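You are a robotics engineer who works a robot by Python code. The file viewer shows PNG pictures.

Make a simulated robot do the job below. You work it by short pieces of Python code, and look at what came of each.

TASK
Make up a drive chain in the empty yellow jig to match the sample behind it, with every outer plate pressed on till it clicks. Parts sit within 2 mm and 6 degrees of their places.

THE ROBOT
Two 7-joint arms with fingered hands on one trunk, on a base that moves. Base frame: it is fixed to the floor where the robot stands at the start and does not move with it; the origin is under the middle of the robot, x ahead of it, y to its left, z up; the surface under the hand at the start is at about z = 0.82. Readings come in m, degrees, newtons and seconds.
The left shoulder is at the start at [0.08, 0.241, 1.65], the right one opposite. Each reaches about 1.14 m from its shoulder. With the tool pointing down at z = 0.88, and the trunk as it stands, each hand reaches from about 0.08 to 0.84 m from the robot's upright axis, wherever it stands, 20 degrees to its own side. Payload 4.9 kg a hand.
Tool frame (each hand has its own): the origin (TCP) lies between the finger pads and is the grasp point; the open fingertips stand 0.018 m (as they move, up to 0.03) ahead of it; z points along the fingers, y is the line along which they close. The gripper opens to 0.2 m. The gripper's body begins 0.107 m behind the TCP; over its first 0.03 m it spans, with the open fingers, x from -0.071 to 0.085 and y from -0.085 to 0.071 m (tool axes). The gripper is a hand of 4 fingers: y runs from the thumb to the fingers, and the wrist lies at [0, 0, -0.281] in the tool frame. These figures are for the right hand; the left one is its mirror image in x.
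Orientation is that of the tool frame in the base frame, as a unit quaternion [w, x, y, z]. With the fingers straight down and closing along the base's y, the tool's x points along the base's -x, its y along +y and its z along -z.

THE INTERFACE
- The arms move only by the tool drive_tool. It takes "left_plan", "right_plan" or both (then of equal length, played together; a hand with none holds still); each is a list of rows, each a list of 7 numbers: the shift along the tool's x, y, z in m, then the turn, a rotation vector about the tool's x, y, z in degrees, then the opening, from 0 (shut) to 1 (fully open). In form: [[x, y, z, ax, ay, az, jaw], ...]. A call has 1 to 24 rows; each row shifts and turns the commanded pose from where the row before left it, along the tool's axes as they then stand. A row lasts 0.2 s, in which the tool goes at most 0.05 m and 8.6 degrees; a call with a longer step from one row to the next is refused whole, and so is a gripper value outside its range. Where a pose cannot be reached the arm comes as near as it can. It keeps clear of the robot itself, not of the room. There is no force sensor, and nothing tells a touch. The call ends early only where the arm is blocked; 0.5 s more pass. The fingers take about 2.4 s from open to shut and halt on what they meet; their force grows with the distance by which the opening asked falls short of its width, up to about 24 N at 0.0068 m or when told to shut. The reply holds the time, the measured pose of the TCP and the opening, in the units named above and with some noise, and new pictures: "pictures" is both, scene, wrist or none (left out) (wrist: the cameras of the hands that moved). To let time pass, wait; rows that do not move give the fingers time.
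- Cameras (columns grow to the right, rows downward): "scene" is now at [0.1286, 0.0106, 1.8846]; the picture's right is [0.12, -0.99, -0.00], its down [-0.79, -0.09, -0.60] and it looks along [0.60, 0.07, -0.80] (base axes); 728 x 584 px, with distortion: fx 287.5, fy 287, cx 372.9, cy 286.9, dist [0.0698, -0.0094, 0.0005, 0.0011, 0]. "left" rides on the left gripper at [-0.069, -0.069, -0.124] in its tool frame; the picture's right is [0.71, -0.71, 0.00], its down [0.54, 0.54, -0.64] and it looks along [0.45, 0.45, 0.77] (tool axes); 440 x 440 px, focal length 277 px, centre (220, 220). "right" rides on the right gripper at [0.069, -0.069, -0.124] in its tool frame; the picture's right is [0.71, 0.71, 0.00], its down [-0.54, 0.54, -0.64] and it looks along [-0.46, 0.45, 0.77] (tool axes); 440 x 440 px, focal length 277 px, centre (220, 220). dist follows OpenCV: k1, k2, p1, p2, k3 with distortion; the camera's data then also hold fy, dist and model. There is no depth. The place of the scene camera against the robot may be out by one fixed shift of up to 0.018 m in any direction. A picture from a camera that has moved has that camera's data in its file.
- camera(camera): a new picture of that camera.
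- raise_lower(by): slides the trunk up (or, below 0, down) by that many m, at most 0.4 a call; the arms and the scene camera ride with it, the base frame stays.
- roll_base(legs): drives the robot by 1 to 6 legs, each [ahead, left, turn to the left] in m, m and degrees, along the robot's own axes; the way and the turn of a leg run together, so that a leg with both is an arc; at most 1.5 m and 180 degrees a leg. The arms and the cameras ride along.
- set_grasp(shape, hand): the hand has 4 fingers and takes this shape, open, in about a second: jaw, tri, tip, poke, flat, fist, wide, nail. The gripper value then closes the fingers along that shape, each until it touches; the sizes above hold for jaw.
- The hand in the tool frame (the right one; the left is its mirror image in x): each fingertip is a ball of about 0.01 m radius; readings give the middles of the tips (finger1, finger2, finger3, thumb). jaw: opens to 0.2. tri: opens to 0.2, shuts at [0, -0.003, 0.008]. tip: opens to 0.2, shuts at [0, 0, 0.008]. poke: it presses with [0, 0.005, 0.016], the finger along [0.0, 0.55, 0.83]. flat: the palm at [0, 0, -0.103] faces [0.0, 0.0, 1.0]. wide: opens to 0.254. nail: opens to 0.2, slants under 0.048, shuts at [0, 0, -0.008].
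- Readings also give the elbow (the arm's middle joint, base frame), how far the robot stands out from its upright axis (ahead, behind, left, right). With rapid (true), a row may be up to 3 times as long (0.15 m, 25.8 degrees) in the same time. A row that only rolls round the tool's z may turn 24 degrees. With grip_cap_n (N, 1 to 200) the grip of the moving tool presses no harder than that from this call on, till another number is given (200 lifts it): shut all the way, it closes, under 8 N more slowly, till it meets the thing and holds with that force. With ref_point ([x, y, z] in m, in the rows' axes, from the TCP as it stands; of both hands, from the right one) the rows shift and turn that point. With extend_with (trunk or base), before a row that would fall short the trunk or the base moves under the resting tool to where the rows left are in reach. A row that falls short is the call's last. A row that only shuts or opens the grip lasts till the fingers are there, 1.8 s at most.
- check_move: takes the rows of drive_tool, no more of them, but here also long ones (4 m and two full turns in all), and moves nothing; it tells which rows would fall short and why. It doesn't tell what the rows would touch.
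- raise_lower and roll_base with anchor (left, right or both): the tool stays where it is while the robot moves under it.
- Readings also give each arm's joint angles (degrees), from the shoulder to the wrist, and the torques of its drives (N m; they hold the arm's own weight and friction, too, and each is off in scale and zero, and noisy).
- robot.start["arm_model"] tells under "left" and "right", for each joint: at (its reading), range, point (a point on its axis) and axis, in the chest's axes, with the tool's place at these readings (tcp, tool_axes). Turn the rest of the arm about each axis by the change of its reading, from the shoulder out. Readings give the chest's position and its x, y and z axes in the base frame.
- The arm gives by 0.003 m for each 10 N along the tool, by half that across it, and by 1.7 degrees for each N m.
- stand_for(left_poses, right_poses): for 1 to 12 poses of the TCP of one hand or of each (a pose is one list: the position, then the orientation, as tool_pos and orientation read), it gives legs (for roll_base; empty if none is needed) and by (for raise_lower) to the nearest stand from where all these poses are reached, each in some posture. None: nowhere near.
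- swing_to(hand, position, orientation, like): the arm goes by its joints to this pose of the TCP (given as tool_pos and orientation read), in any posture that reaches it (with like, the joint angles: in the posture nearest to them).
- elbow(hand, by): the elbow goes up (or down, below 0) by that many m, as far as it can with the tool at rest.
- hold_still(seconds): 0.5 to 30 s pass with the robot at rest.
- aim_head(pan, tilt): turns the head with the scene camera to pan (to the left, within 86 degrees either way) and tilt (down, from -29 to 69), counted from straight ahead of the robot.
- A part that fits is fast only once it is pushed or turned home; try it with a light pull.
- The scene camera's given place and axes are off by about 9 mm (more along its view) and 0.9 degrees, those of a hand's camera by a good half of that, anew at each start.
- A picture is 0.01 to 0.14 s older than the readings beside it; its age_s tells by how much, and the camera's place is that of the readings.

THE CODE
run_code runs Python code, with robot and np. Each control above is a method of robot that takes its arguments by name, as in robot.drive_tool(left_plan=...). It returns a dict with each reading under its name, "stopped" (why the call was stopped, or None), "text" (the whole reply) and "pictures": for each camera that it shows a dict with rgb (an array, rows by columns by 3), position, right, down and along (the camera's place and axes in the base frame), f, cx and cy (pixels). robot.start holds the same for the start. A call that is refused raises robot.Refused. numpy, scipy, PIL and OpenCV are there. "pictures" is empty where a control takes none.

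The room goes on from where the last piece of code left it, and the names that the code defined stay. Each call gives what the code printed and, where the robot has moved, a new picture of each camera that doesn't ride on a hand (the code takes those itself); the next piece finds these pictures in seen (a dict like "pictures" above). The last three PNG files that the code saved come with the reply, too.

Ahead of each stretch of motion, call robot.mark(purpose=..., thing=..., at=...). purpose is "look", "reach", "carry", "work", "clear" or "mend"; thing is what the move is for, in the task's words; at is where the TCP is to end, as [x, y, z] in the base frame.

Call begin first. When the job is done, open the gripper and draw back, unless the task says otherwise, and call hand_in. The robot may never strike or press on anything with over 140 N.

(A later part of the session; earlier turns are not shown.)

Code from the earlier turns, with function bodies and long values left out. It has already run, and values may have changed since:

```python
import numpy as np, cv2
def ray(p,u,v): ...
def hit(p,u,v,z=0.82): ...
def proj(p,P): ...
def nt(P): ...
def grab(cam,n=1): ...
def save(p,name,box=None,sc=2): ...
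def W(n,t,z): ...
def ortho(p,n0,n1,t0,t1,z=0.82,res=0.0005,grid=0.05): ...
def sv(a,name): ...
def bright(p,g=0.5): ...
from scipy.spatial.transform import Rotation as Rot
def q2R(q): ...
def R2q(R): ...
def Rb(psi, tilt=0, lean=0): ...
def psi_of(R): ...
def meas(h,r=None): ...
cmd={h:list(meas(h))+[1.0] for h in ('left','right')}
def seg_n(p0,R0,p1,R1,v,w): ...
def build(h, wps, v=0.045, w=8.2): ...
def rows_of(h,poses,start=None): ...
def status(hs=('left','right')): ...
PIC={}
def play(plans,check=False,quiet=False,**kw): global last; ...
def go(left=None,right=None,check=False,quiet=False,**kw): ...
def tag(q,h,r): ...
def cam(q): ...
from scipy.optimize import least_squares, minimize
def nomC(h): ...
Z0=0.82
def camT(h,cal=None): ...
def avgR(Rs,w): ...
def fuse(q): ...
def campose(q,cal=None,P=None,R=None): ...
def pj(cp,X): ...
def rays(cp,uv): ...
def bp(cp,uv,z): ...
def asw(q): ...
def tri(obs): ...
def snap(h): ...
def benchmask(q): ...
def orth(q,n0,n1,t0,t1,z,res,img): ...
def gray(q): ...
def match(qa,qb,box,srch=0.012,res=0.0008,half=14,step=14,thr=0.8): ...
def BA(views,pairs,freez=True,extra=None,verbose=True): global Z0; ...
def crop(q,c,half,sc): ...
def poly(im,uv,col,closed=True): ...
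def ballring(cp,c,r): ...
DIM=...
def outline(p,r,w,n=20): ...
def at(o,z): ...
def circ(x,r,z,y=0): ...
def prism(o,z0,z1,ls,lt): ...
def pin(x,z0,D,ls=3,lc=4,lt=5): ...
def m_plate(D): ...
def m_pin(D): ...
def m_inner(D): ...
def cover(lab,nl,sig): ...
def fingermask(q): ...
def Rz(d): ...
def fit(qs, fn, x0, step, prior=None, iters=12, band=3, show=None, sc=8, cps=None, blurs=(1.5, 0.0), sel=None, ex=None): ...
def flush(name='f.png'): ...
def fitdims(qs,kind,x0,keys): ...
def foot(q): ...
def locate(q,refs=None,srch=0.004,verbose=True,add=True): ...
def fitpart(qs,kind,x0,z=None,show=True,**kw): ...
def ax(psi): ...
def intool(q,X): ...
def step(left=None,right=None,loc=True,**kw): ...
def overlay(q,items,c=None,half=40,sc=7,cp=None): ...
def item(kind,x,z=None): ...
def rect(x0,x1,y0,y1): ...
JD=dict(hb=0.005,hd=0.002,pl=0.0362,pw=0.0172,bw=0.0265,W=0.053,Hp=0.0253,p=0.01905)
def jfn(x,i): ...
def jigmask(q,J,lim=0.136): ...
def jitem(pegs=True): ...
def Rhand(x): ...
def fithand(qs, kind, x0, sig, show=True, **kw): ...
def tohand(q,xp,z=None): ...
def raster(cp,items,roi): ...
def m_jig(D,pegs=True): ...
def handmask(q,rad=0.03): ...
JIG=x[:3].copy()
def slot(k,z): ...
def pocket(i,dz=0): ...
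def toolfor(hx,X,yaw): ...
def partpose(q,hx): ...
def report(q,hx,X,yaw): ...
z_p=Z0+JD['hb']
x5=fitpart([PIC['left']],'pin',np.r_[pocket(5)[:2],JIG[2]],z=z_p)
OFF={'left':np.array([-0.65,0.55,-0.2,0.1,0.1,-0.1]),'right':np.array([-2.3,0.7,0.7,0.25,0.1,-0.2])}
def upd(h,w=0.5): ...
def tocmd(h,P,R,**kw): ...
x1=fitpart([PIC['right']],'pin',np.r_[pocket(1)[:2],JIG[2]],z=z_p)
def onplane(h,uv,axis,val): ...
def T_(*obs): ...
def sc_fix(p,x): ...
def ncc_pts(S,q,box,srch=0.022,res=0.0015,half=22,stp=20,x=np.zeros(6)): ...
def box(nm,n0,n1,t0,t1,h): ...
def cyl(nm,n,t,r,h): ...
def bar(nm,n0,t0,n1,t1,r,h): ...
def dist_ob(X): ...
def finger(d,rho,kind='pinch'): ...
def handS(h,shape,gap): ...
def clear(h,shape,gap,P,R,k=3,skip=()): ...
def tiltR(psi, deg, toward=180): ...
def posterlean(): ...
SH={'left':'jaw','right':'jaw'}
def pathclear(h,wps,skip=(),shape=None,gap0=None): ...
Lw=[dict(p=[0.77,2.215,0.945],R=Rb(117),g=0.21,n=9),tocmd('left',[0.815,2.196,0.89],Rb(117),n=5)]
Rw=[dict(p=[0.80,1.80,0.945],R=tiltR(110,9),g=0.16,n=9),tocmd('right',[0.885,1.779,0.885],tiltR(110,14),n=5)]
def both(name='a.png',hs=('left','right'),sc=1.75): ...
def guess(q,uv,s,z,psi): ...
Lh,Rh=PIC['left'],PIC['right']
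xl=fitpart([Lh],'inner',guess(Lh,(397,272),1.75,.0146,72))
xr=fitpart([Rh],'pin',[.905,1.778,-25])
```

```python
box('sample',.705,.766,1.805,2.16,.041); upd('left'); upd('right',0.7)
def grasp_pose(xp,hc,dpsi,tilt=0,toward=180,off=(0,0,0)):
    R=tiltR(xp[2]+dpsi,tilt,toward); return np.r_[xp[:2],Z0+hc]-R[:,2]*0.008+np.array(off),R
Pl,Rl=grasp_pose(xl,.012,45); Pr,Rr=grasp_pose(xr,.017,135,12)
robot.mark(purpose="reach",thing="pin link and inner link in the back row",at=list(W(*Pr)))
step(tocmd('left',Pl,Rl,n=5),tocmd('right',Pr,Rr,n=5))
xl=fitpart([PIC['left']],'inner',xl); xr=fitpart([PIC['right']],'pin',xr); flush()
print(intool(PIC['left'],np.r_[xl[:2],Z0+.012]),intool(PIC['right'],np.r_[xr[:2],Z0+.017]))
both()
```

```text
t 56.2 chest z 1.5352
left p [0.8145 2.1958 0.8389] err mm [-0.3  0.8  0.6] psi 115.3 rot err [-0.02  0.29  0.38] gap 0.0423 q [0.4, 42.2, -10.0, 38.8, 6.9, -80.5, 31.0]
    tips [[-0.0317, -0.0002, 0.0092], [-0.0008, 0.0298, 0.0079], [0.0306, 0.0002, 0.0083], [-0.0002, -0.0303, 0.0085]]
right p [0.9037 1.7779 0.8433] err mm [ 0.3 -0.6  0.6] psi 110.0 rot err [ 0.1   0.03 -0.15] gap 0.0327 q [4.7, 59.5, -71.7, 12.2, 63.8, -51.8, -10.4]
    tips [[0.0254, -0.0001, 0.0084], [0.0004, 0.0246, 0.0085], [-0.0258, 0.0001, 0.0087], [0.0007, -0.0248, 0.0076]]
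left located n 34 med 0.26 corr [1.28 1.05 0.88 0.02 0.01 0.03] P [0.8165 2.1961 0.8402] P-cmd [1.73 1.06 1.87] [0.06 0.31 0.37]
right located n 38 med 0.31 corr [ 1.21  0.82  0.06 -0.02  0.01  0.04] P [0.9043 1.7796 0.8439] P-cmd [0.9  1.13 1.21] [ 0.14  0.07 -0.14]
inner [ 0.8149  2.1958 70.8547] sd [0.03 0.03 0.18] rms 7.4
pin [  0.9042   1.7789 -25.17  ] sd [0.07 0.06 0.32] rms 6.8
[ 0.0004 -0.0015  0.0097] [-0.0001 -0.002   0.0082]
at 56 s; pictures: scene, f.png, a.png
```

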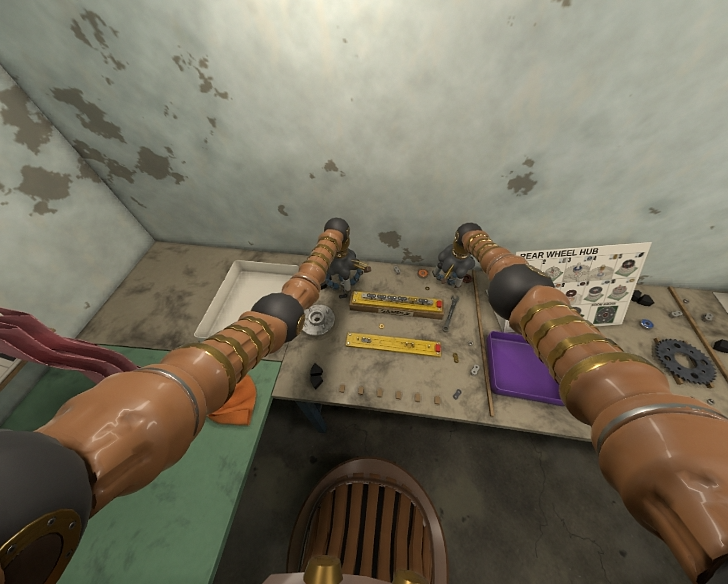

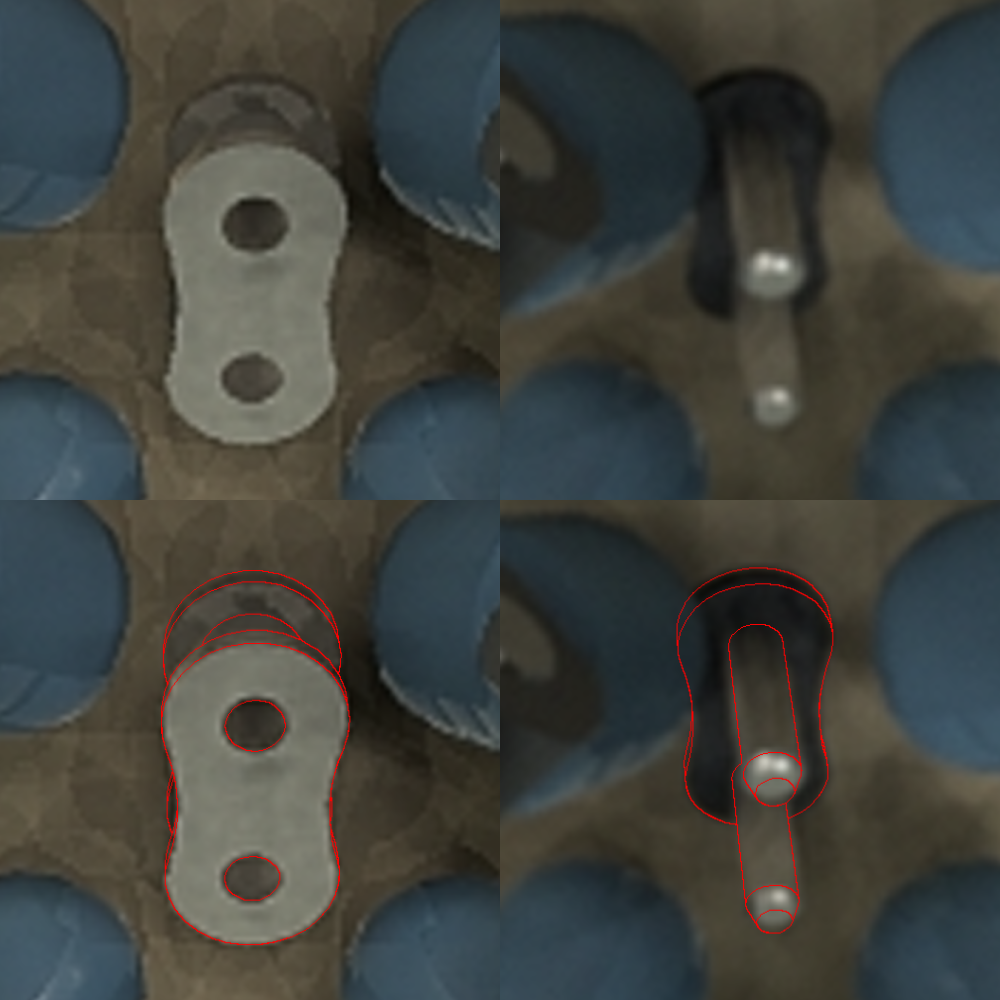

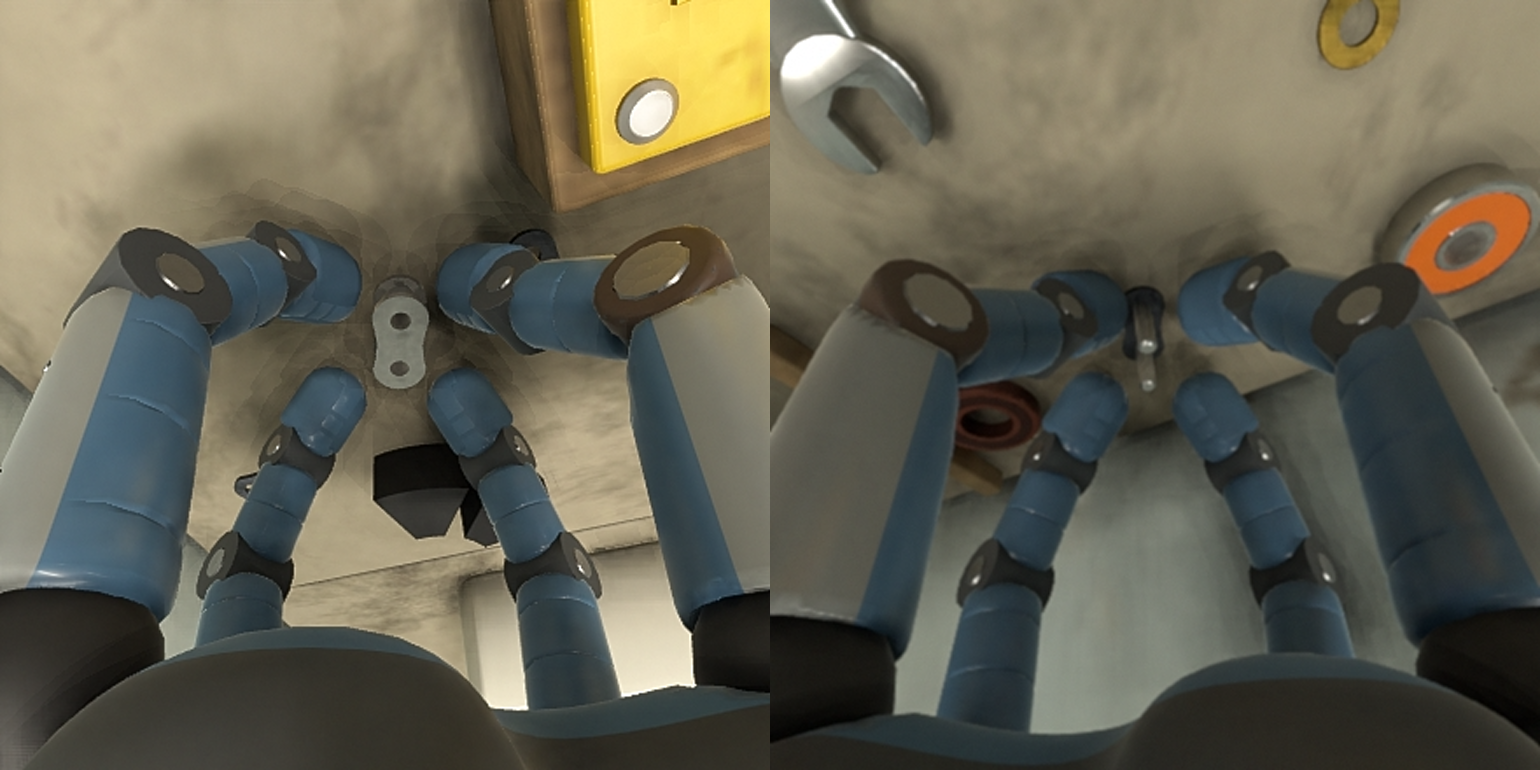

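```python
step([dict(p=cmd['left'][0]+[-0.001,0,-0.001]),dict(g=0.0)],[dict(p=cmd['right'][0]+[-0.0008,-0.0005,0]),dict(g=0.0)],grip_cap_n=7)
both()
```

```text
t 57.7 chest z 1.535
left p [0.8148 2.1958 0.8387] err mm [1.  0.8 1.4] psi 115.2 rot err [0.03 0.51 0.22] gap 0.0241 q [0.4, 42.2, -10.0, 38.7, 7.0, -80.6, 31.0]
    tips [[-0.0229, 0.0021, 0.0072], [0.0002, 0.0211, 0.0085], [0.0201, -0.0012, 0.0078], [0.0004, -0.0202, 0.0072]]
right p [0.9025 1.7779 0.8437] err mm [-0.1 -0.   1. ] psi 110.0 rot err [ 0.13  0.14 -0.15] gap 0.0112 q [7.4, 59.2, -76.0, 16.9, 64.8, -52.5, -7.4]
    tips [[0.0134, 0.0009, 0.0068], [0.0003, 0.0134, 0.0065], [-0.0134, -0.0019, 0.0066], [-0.0001, -0.0146, 0.0074]]
left located n 44 med 0.65 corr [ 1.89 -0.    1.38  0.02 -0.02  0.04] P [0.8164 2.1953 0.8402] P-cmd [2.64 0.3  2.87] [0.06 0.45 0.3 ]
right located n 75 med 0.22 corr [ 0.99 -0.37 -0.58  0.   -0.    0.  ] P [0.9027 1.7784 0.8435] P-cmd [0.11 0.45 0.78] [ 0.14  0.17 -0.12]
at 58 s; pictures: scene, a.png
```

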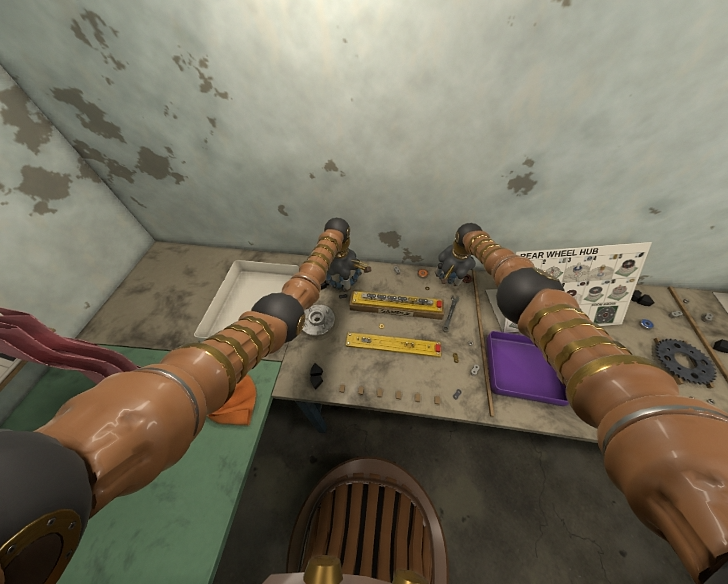

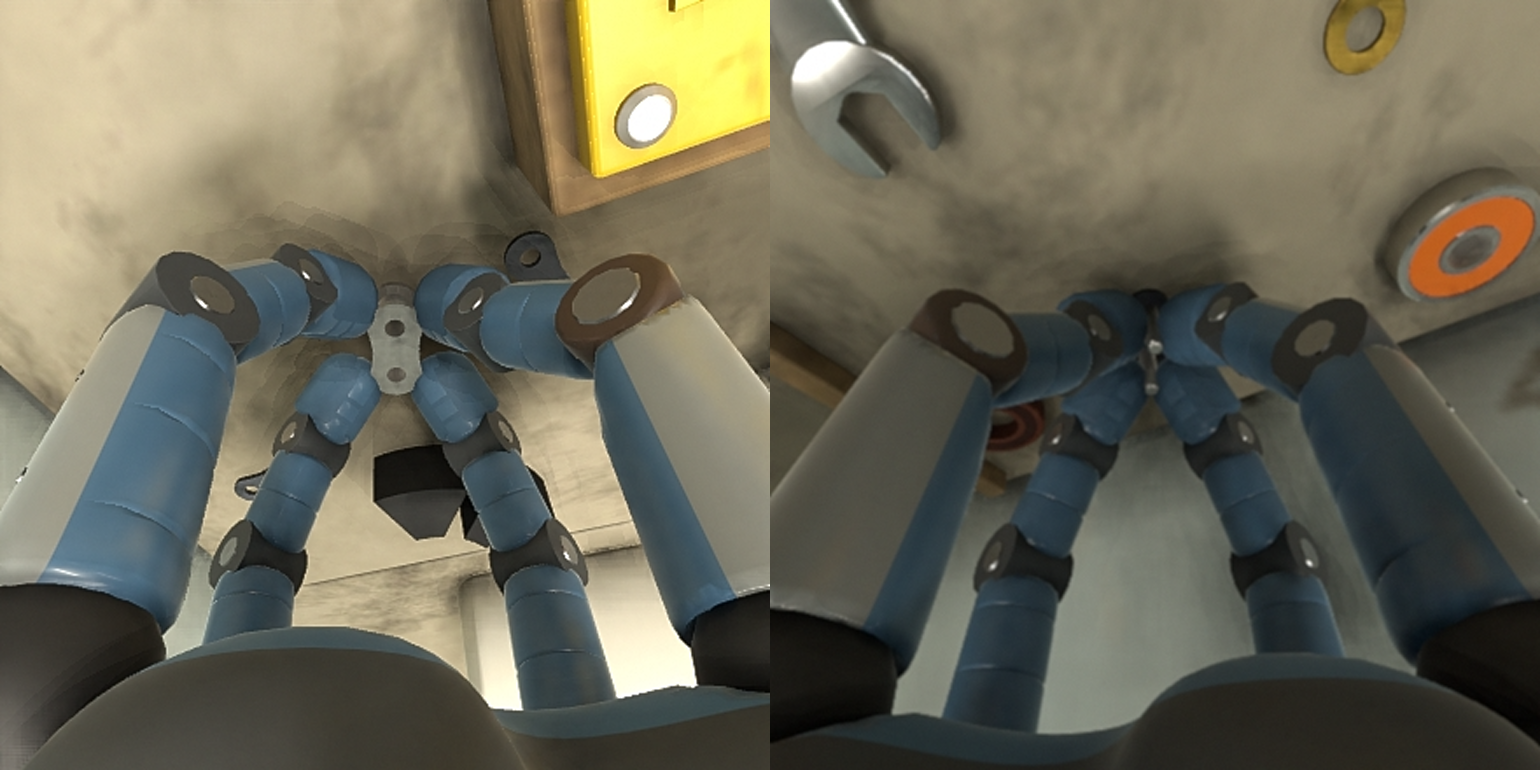

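```python
Li,Ri=PIC['left'],PIC['right']
def inner_slot(j,dz=0): return slot(2*j-6,JD['hb']+DIM['th']+dz)
OFF['left']=np.array([-0.6,0.6,0.2,0.1,0.15,0.0]); OFF['right']=np.array([-1.6,0.5,1.0,0.1,0.0,-0.3])
cl,cr=cmd['left'][0],cmd['right'][0]
X6=inner_slot(6,0.034)
Lw=[dict(p=cl+[0,0,0.02],n=2),dict(p=cl+[-0.01,0,0.085],n=2),dict(p=[0.68,2.14,0.925],R=Rb(128)),tocmd('left',X6+[0,0,0.022],Rb(135.5),n=4)]
Rw=[dict(p=cr+[-0.003,0,0.02],n=2),dict(p=cr+[-0.03,0,0.085],n=2),dict(p=[0.60,1.76,0.925],R=tiltR(45.5,12,115),n=9)]
pathclear('left',Lw,gap0=.024); pathclear('right',Rw,gap0=.012)
robot.mark(purpose="carry",thing="inner link",at=list(W(*(inner_slot(6)+[0,0,.022]))))
step(Lw,Rw); upd('left'); both()
```

```text
left path clearance (11.0, 'damp1', 'row', 0, 'of', 12) low 9.4
right path clearance (15.6, 'wall', 'row', 0, 'of', 13) low 12.7
t 61.2 chest z 1.5358
left p [0.5779 2.0942 0.8871] err mm [-1.4  1.1  0.6] psi 135.3 rot err [ 0.08 -0.19 -0.18] gap 0.0227 q [-7.4, 8.1, -10.0, 97.4, 1.4, -105.0, 62.7]
    tips [[-0.0208, 0.0001, 0.0075], [-0.0001, 0.0201, 0.0076], [0.0187, -0.0004, 0.0071], [-0.0001, -0.0187, 0.008]]
right p [0.5957 1.7598 0.9294] err mm [-4.3 -0.2  4.4] psi 45.6 rot err [-0.06  0.   -0.34] gap 0.011 q [59.6, 37.4, -95.8, 104.9, 25.8, -102.0, 87.0]
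    tips [[0.0098, -0.0009, 0.0058], [0.0008, 0.0102, 0.0062], [-0.0111, -0.0009, 0.0058], [0.0, -0.0122, 0.0061]]
left located n 255 med 0.23 corr [-0.33 -0.93 -0.18 -0.05 -0.04 -0.02] P [0.5785 2.0931 0.887 ] P-cmd [-0.71 -0.06  0.45] [ 0.05 -0.15 -0.26]
right located n 306 med 0.15 corr [-0.14  0.97 -1.24  0.07  0.   -0.03] P [0.5957 1.7615 0.9281] P-cmd [-4.34  1.51  3.07] [ 0.02 -0.04 -0.41]
at 61 s; pictures: scene, a.png
```

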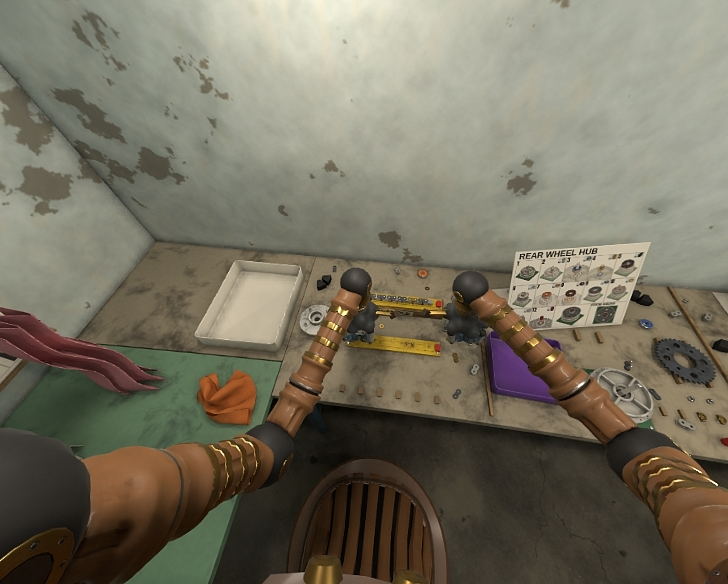

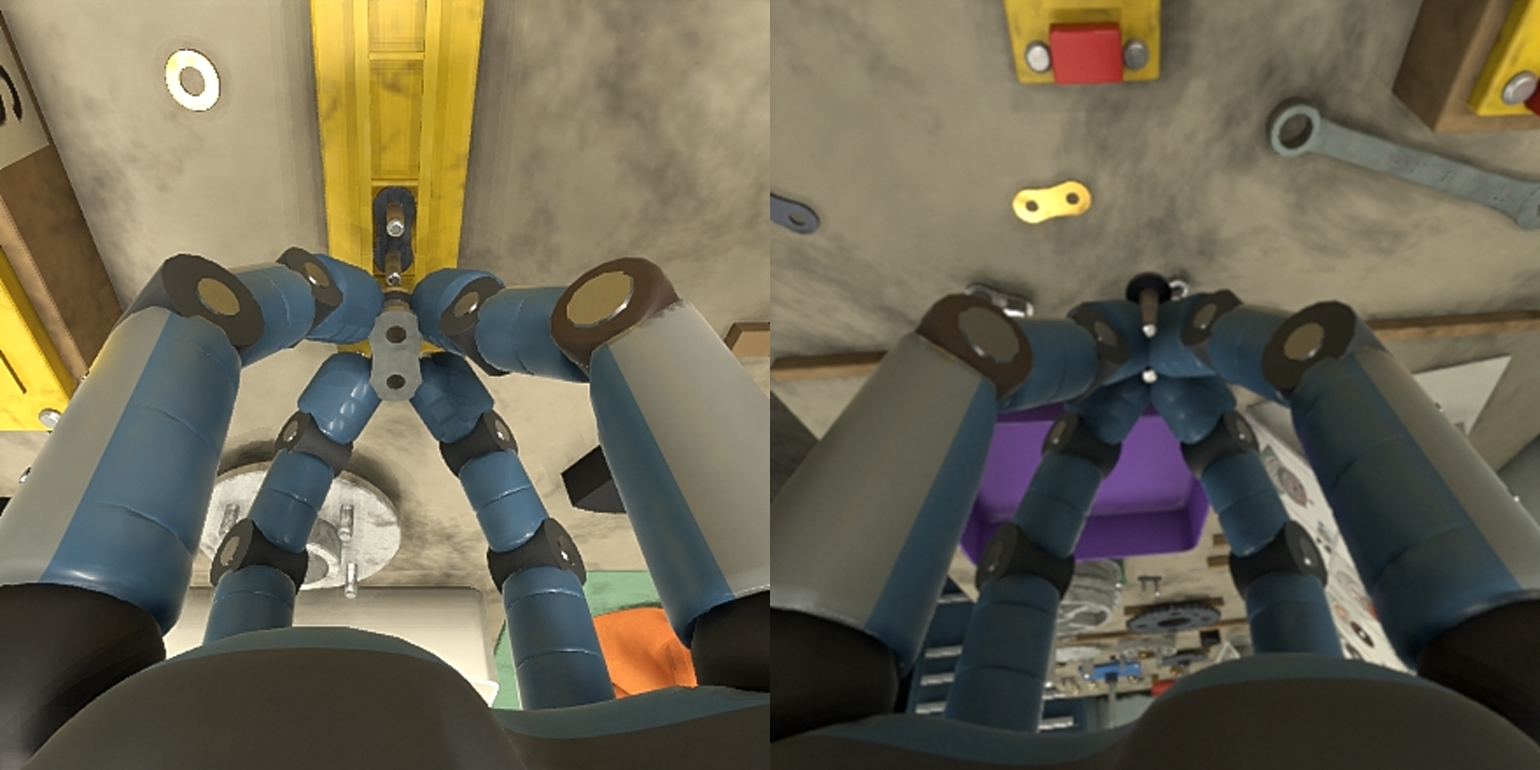

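```python
def fullhand(q,xp,z=None):
    Rr=q['R'].T@Rz(xp[2]); X=intool(q,[xp[0],xp[1],Z0 if z is None else z]); y0=(xp[2]-psi_of(q['R'])+90)%180-90
    best=None
    for flip in (0,180):
        s=least_squares(lambda a:Rot.from_matrix(Rhand(np.r_[0,0,0,a]).T@Rr@Rz(flip)).as_rotvec(),[y0,0,0])
        if abs(s.x[0]-y0)<90 and (best is None or s.cost<best.cost): best=s
    return np.r_[X,best.x]
hl0=fullhand(Li,xl); print(hl0)
a=fithand([Li],'inner',hl0,[.003,.003,.0003,10,.5,.5])
hl=fithand([PIC['left']],'inner',a,[.003,.003,.003,10,5,5])
hr0=fullhand(Ri,xr); print(hr0)
hr=fithand([PIC['right']],'pin',hr0,[.003,.003,.002,10,6,6]); flush()
sv(overlay(PIC['left'],[jitem(),item('pin',x5,z_p)],c=(225,160),half=70,sc=8),'a.png')
```

```text
[  0.001   -0.001    0.0217 -44.4015  -0.3443  -0.0306]
in hand [ 1.41  1.47 21.59] [-43.3  -0.5  -0. ] sd [0.14 0.13 0.19 0.27 0.32 0.32] rms 7.9
in hand [ 1.79  1.56 18.  ] [-44.8  -0.7   1.4] sd [0.17 0.15 0.21 0.28 0.49 0.53] rms 8.6
[ 0.0016 -0.0034  0.0248 45.15   11.2624  3.7071]
in hand [ 5.49 -6.3  25.8 ] [44.3  4.6  6.9] sd [0.36 0.36 0.74 1.89 0.7  0.56] rms 7.4
at 61 s; pictures: f.png, a.png
```

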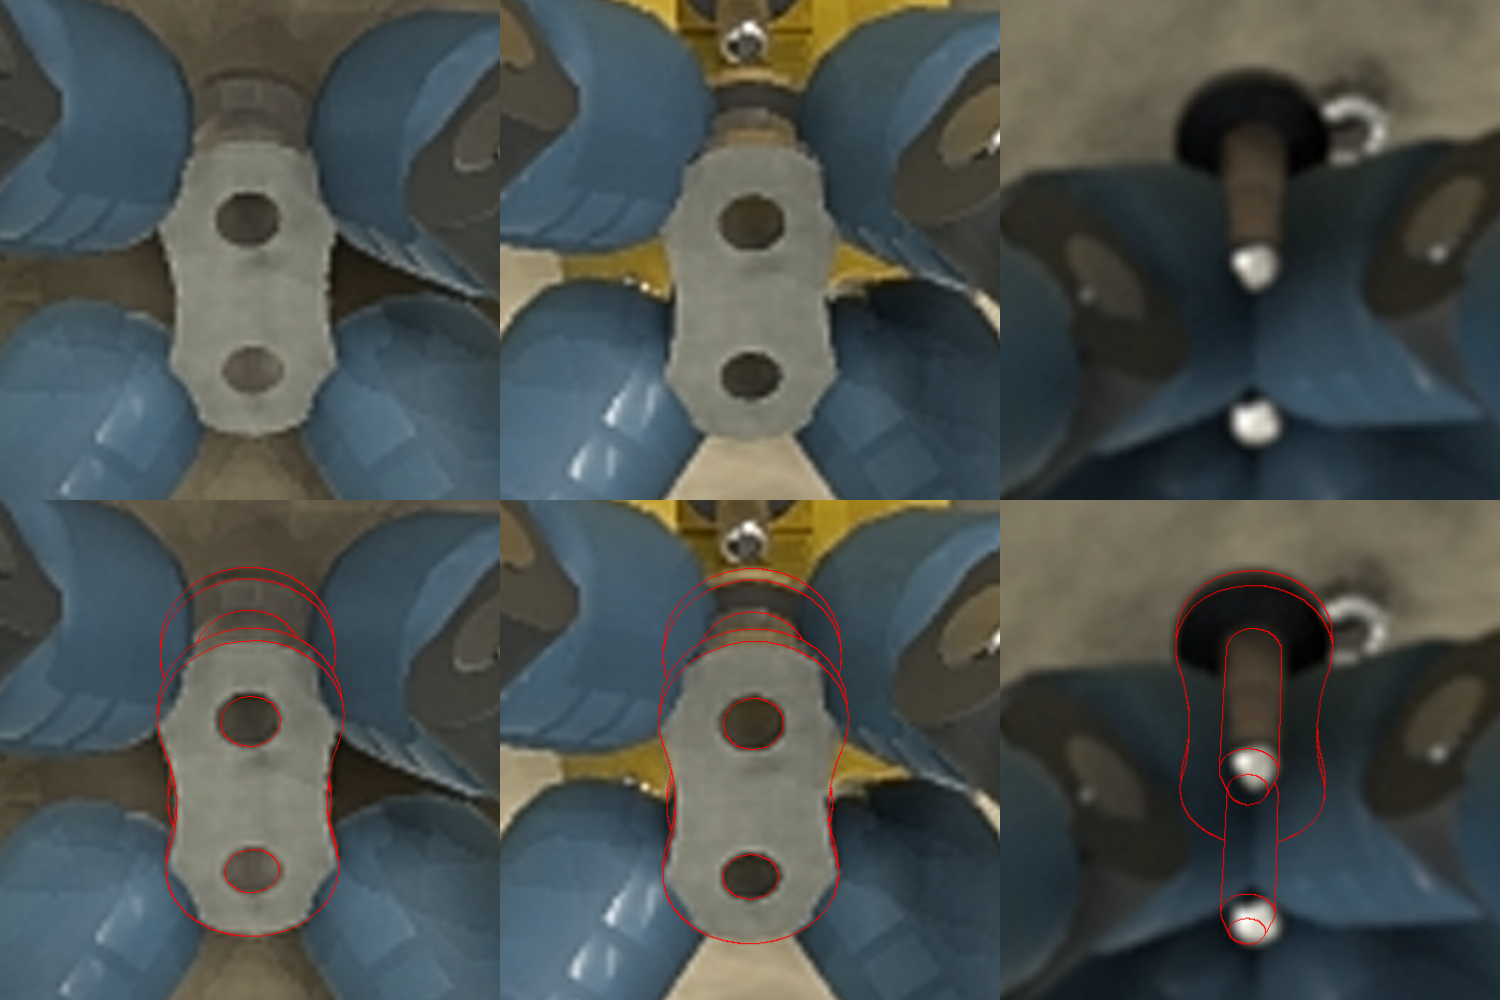

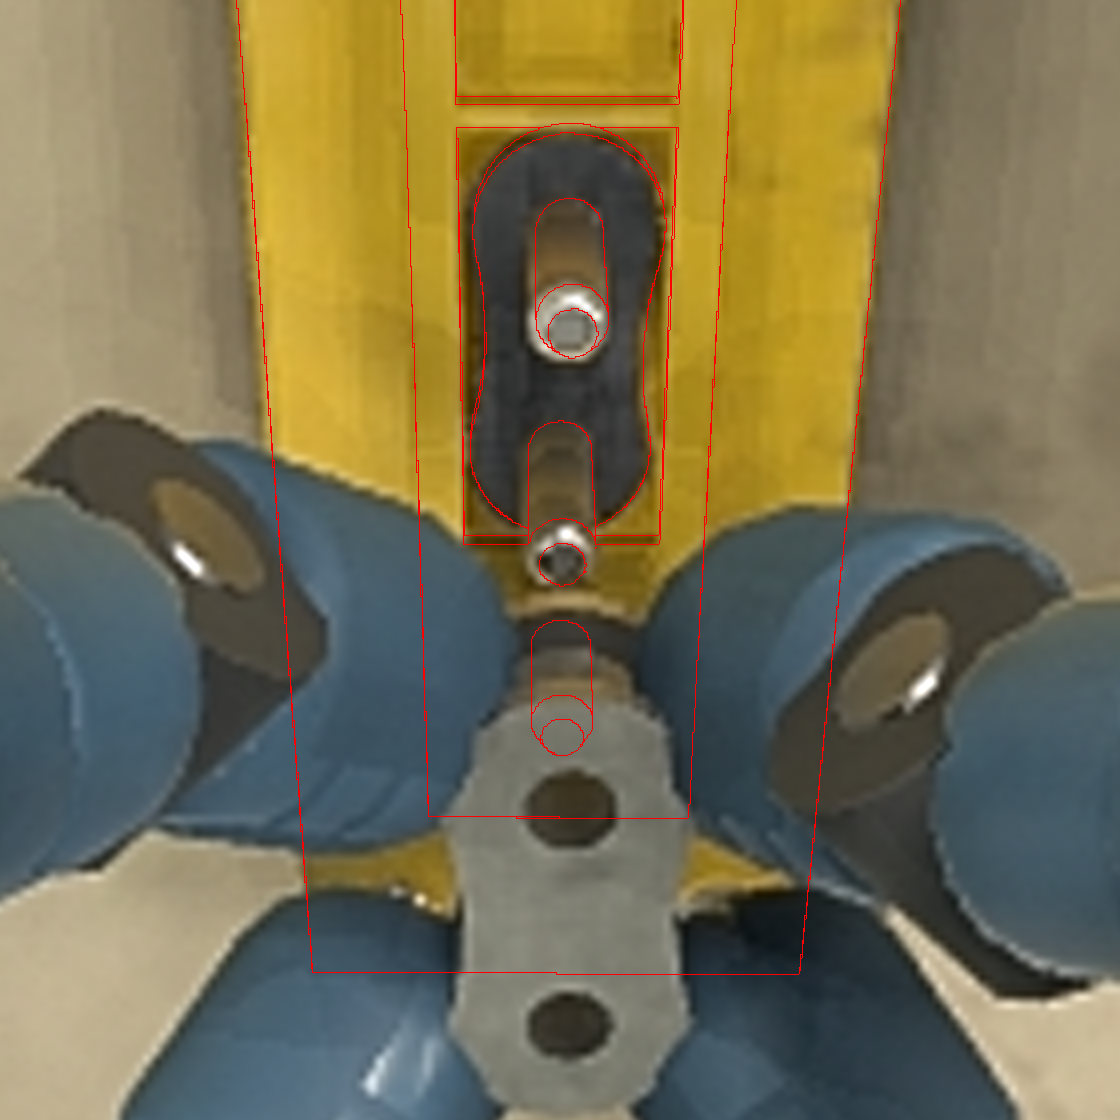

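```python
def toolfor6(hx,X,yaw,comp=1.0,near=None):
    h2=np.array(hx,float); h2[4:]*=comp; c=[Rz(yaw+f)@Rhand(h2).T for f in (0,180)]
    R=c[0] if near is None else min(c,key=lambda r:Rot.from_matrix(r.T@near).magnitude())
    return X-R@hx[:3],R
def report(q,hx,X,yaw):
    Xp,yp=partpose(q,hx); up=(q['R']@Rhand(hx))[:,2]; e=Xp-X
    print('part-target mm',(e*1e3).round(2),'yaw err %.2f'%((yp-yaw+90)%180-90),'lean n,t',np.degrees(up[:2]).round(1)); return e
fithand([Li],'inner',a,[.003,.003,.003,10,.5,.5],show=False)
x5=fitpart([PIC['left']],'pin',x5,z=z_p,show=False)
PL={5:x5,1:x1}
def pinpos(i,s): x=PL[i]; return np.r_[x[:2],0]+ax(x[2])*s*DIM['p']/2
def inner_target(j):
    a=slot(-6.5,0) if j==0 else pinpos(j-1,1); b=slot(6.5,0) if j==6 else pinpos(j,-1); d=b-a
    print('pin distance %.2f'%(np.linalg.norm(d[:2])*1e3)); return np.r_[(a+b)[:2]/2,Z0+JD['hb']+DIM['th']],np.degrees(np.arctan2(d[1],d[0]))
X,yw=inner_target(6); print(X,yw)
P,R=toolfor6(hl,X+[0,0,0.0225],yw,0.5)
step(left=tocmd('left',P,R,n=3)); upd('left')
hl=fithand([PIC['left']],'inner',hl,[.003,.003,.002,10,2,2]); flush()
e=report(PIC['left'],hl,X,yw)
```

```text
in hand [ 2.11  2.1  22.73] [-43.4  -0.7   0.3] sd [0.17 0.17 0.27 0.26 0.3  0.31] rms 7.9
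pin [ 0.579   2.0744 89.0321] sd [0.05 0.07 0.32] rms 12.6
pin distance 19.33
[0.5789 2.0936 0.8307] 91.94156942416922
t 62.3 chest z 1.5358
left p [0.5782 2.0916 0.8707] err mm [-1.4  0.3 -0.2] psi 136.6 rot err [-0.01  0.18 -0.24] gap 0.0233 q [-7.4, 7.9, -9.6, 95.5, 2.1, -102.8, 64.0]
    tips [[-0.0208, 0.0001, 0.0075], [-0.0001, 0.0201, 0.0076], [0.0187, -0.0004, 0.0071], [-0.0009, -0.0194, 0.0072]]
left located n 247 med 0.30 corr [0.38 0.73 0.3  0.02 0.02 0.07] P [0.5791 2.0914 0.8713] P-cmd [-0.54  0.15  0.41] [-0.04  0.18 -0.16]
in hand [ 0.75  1.9  17.09] [-45.2  -3.3  -1.5] sd [0.13 0.12 0.19 0.32 0.41 0.43] rms 9.2
part-target mm [ 1.04 -0.6  23.49] yaw err -0.35 lean n,t [-3.4 -0.5]
at 62 s; pictures: scene, f.png
```

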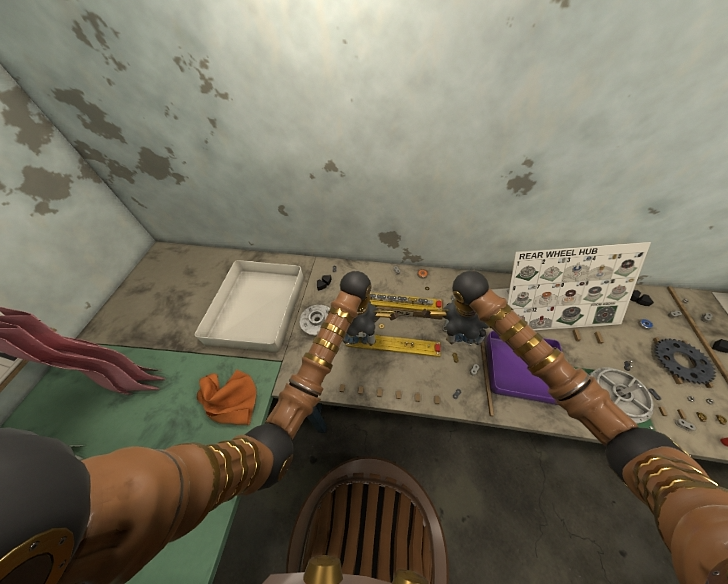

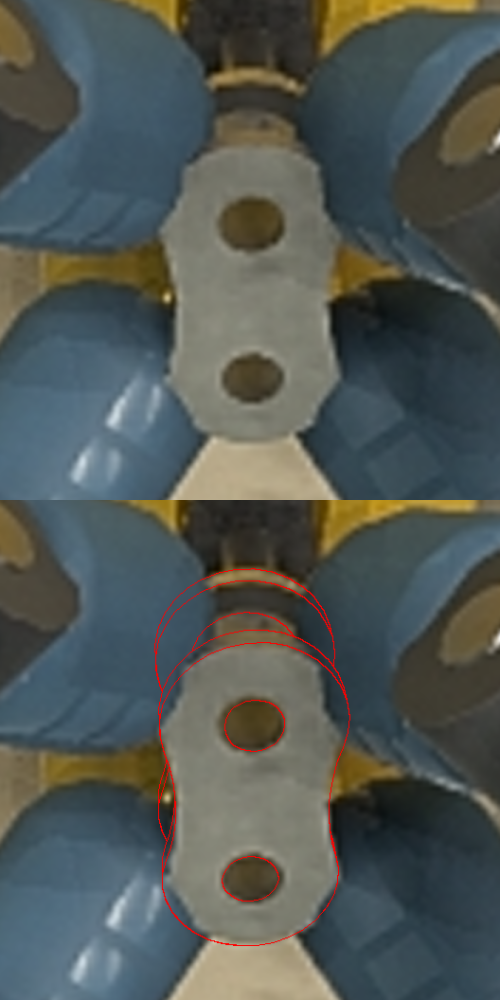

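```python
P,R=toolfor6(hl,X+[0,0,0.0222],yw,0.8)
w=tocmd('left',P,R)
step(left=[w,dict(p=w['p']+[0,0,-0.005],n=2),dict(p=w['p']+[0,0,-0.012],n=2)])
hl=fithand([PIC['left']],'inner',hl,[.003,.003,.002,10,2,2]); flush()
e=report(PIC['left'],hl,X,yw)
sv(overlay(PIC['left'],[jitem(),item('pin',x5,z_p)],c=(225,180),half=60,sc=8),'a.png')
```

```text
t 63.8 chest z 1.5358
left p [0.5765 2.0924 0.8572] err mm [-3.   0.5 -0.5] psi 137.2 rot err [ 0.06 -0.12 -0.04] gap 0.0238 q [-7.3, 9.2, -9.3, 92.1, 3.2, -102.9, 64.2]
    tips [[-0.0208, 0.0001, 0.0075], [-0.0001, 0.0201, 0.0076], [0.0187, -0.0004, 0.0071], [-0.0009, -0.0194, 0.0072]]
left located n 201 med 0.24 corr [ 0.85  0.25  0.45 -0.05 -0.01  0.03] P [0.5793 2.0925 0.8582] P-cmd [-0.18  0.71  0.54] [ 0.07 -0.15 -0.05]
in hand [ 1.5   1.74 16.8 ] [-44.   -2.1   1.3] sd [0.13 0.12 0.19 0.26 0.39 0.38] rms 9.2
part-target mm [-0.16  0.92 10.69] yaw err 1.13 lean n,t [ 1.9 -1.3]
at 64 s; pictures: scene, f.png, a.png
```

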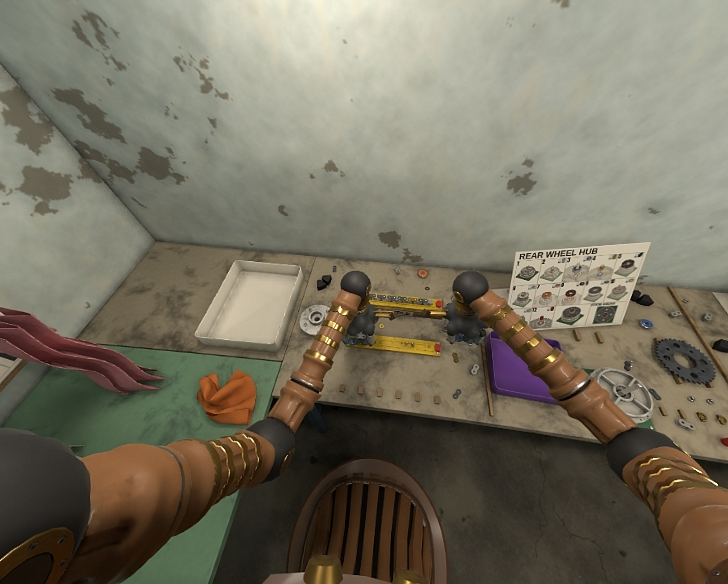

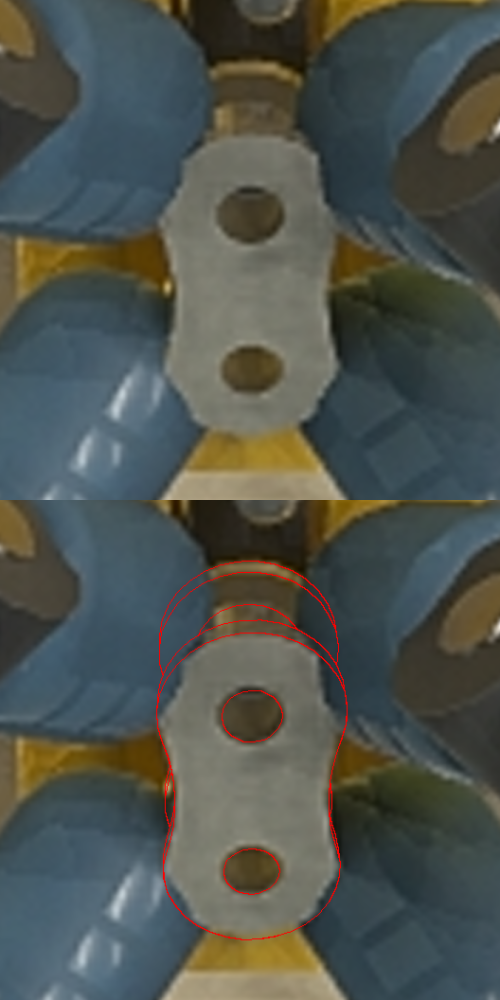

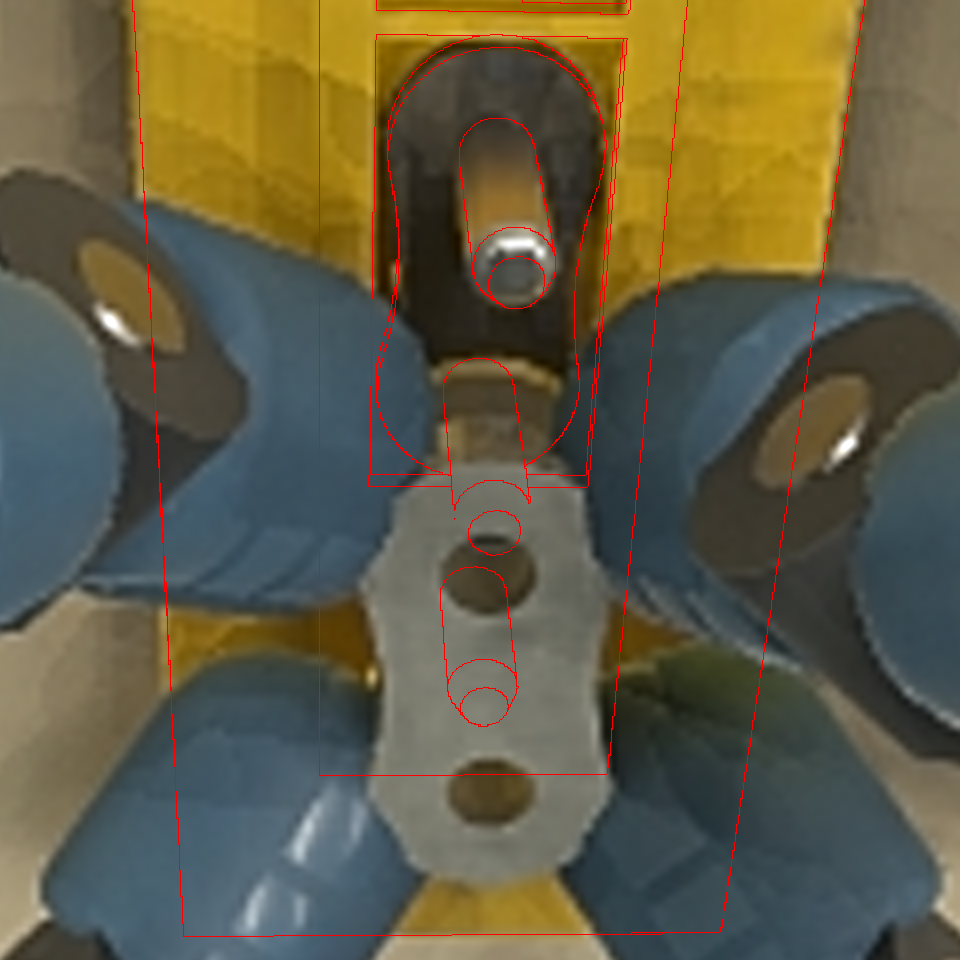

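```python
c=cmd['left'][0]+[0,-0.0003,-0.009]
go(left=dict(p=c,n=3),quiet=True)
robot.mark(purpose="clear",thing="inner link",at=list(W(*(c+[0,0,0.04]))))
step(left=[dict(g=0.19),dict(p=c+[0,0,0.04],R=Rb(137),n=3)])
IL={}
IL[6]=fitpart([PIC['left']],'inner',[X[0],X[1],yw],z=X[2]); flush()
print((IL[6][:2]-X[:2])*1e3)
sv(overlay(PIC['left'],[jitem(),item('pin',x5,z_p),item('inner',IL[6],X[2])],c=(225,160),half=60,sc=8),'a.png')
```

```text
t 66.9 chest z 1.5358
left p [0.5781 2.093  0.8902] err mm [-1.4  1.5  1.5] psi 137.1 rot err [-0.11  0.    0.1 ] gap 0.0379 q [-7.7, 8.4, -9.6, 97.4, 1.6, -105.4, 64.7]
    tips [[-0.0285, -0.0002, 0.0078], [-0.0001, 0.0294, 0.0094], [0.0298, -0.0004, 0.0076], [-0.0003, -0.0293, 0.008]]
left located n 334 med 0.29 corr [ 0.5  -0.83 -0.48 -0.03 -0.07 -0.02] P [0.5789 2.0922 0.8889] P-cmd [-0.65  0.64  0.21] [-0.17 -0.08  0.12]
inner [ 0.5786  2.0941 92.761 ] sd [0.07 0.1  0.43] rms 11.8
[-0.2389  0.48  ]
at 67 s; pictures: scene, f.png, a.png
```

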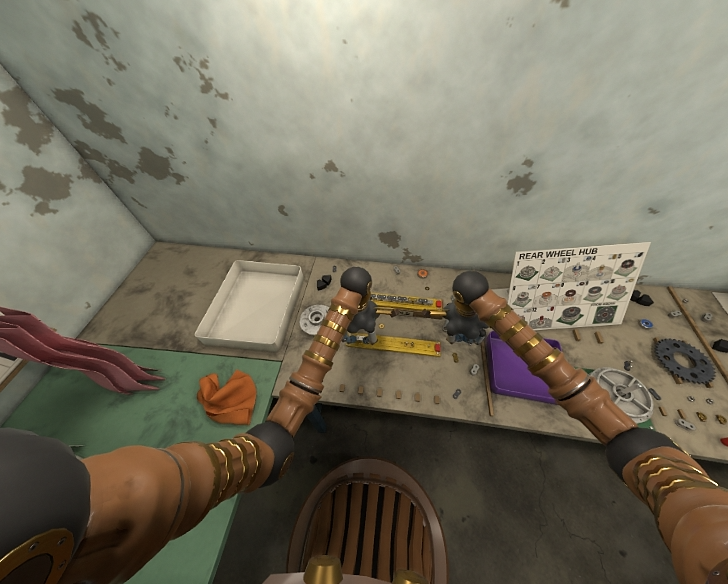

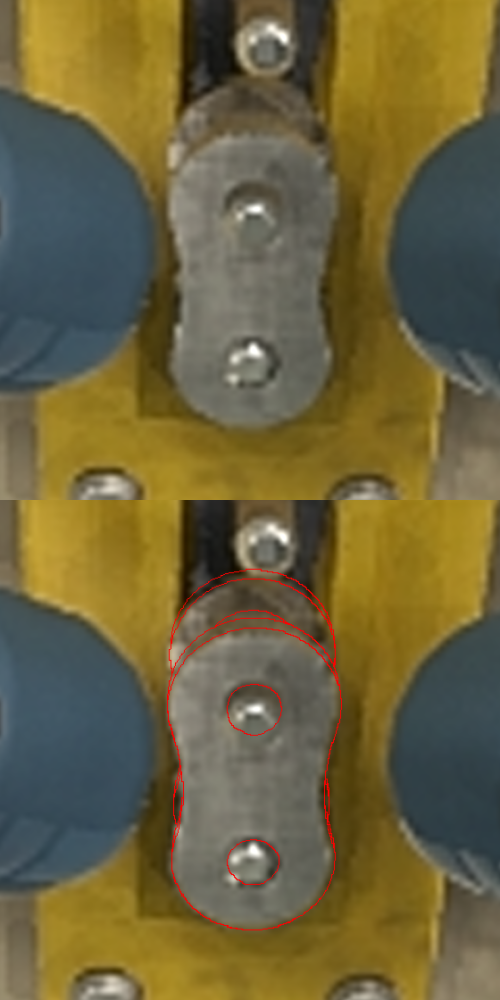

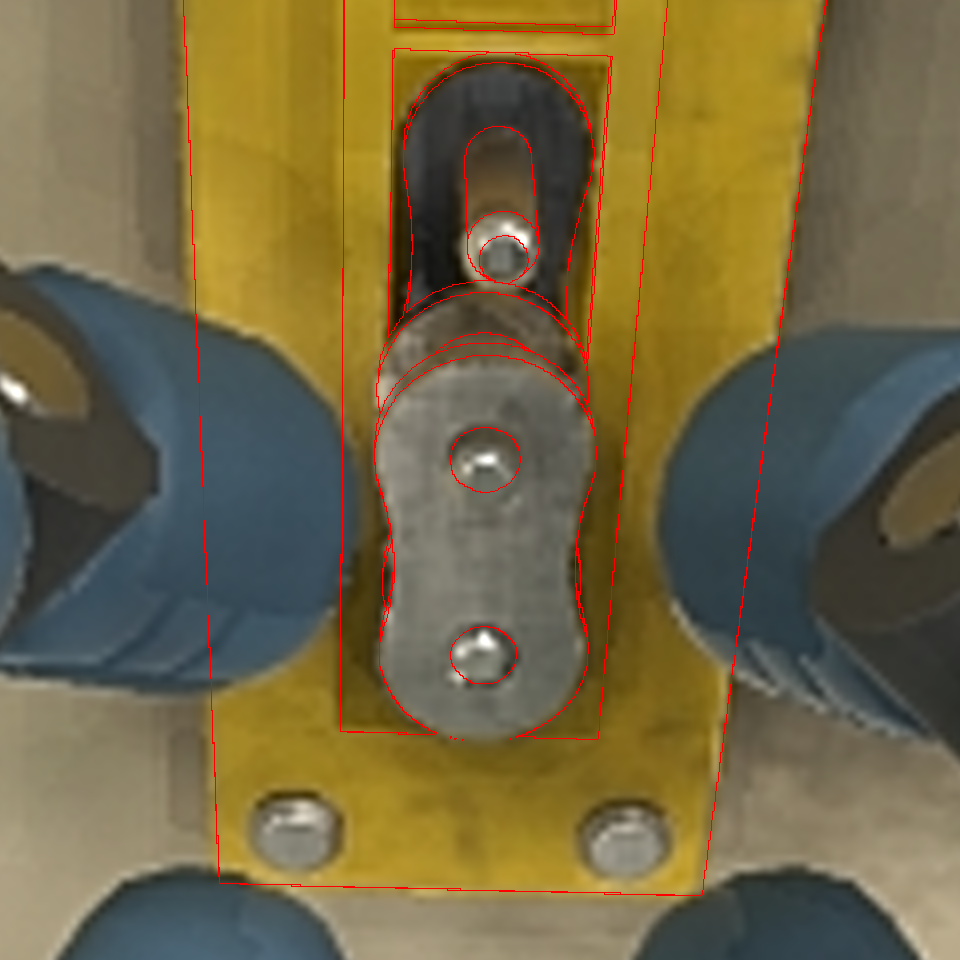

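```python
OFF['right']=np.array([-2.4,0.9,1.6,0.05,0.0,-0.35])
P,R=toolfor6(hr,pocket(4,0.03),JIG[2],1.0,near=cmd['right'][1]); print(P,psi_of(R),np.degrees(R[:2,2]))
Lw=[dict(p=[0.59,2.15,0.935]),dict(p=[0.64,2.31,0.95],R=Rb(130))]
Rw=[dict(n=2),dict(p=P+[0,-0.04,0.03],R=R),tocmd('right',P,R,n=3)]
pathclear('left',Lw); pathclear('right',Rw)
robot.mark(purpose="carry",thing="dark pin link",at=list(W(*(P-[0,0,.03]))))
step(Lw,Rw); upd('right',0.7)
hr=fithand([PIC['right']],'pin',hr,[.003,.003,.002,2,4,4]); flush()
report(PIC['right'],hr,pocket(4),JIG[2])
sv(overlay(PIC['right'],[jitem(),item('pin',x5,z_p)],c=(220,130),half=110,sc=5),'a.png')
```

```text
[0.5806 2.032  0.885 ] 46.54574805712633 [-1.4165 -8.1791]
left path clearance (40.5, 'chain', 'row', 0, 'of', 6) low 74.2
right path clearance (11.9, 'chain', 'row', 10, 'of', 11) low 45.9
t 70.2 chest z 1.5365
left p [0.6394 2.3102 0.9497] err mm [-0.6  0.2 -0.3] psi 130.0 rot err [-0.09  0.24  0.05] gap 0.0379 q [10.8, 15.8, -4.0, 96.3, 1.4, -112.1, 33.5]
    tips [[-0.0285, -0.0002, 0.0078], [-0.0001, 0.0294, 0.0094], [0.0298, -0.0004, 0.0076], [-0.0003, -0.0293, 0.008]]
right p [0.5803 2.0318 0.8855] err mm [-2.6  0.7  2.1] psi 46.6 rot err [ 0.18 -0.46 -0.29] gap 0.0107 q [15.5, 36.2, -76.6, 83.7, 31.7, -100.1, 103.4]
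    tips [[0.0103, -0.0003, 0.0044], [0.002, 0.0113, 0.006], [-0.0111, -0.0009, 0.0058], [0.0003, -0.0107, 0.0056]]
left located n 134 med 0.18 corr [-0.08  0.54  1.49 -0.03 -0.01  0.2 ] P [0.6398 2.3109 0.9512] P-cmd [-0.18  0.94  1.16] [-0.22  0.26  0.22]
right located n 132 med 0.36 corr [ 0.07 -0.16 -0.08  0.02 -0.1   0.15] P [0.58   2.0322 0.8853] P-cmd [-2.94  1.07  1.83] [ 0.21 -0.49 -0.09]
in hand [ 4.36 -5.53 26.65] [44.   1.8 -0.6] sd [0.32 0.38 0.8  1.43 0.92 1.  ] rms 7.6
part-target mm [-0.57 -1.22 29.58] yaw err 0.03 lean n,t [2.7 7.2]
at 70 s; pictures: scene, f.png, a.png
```

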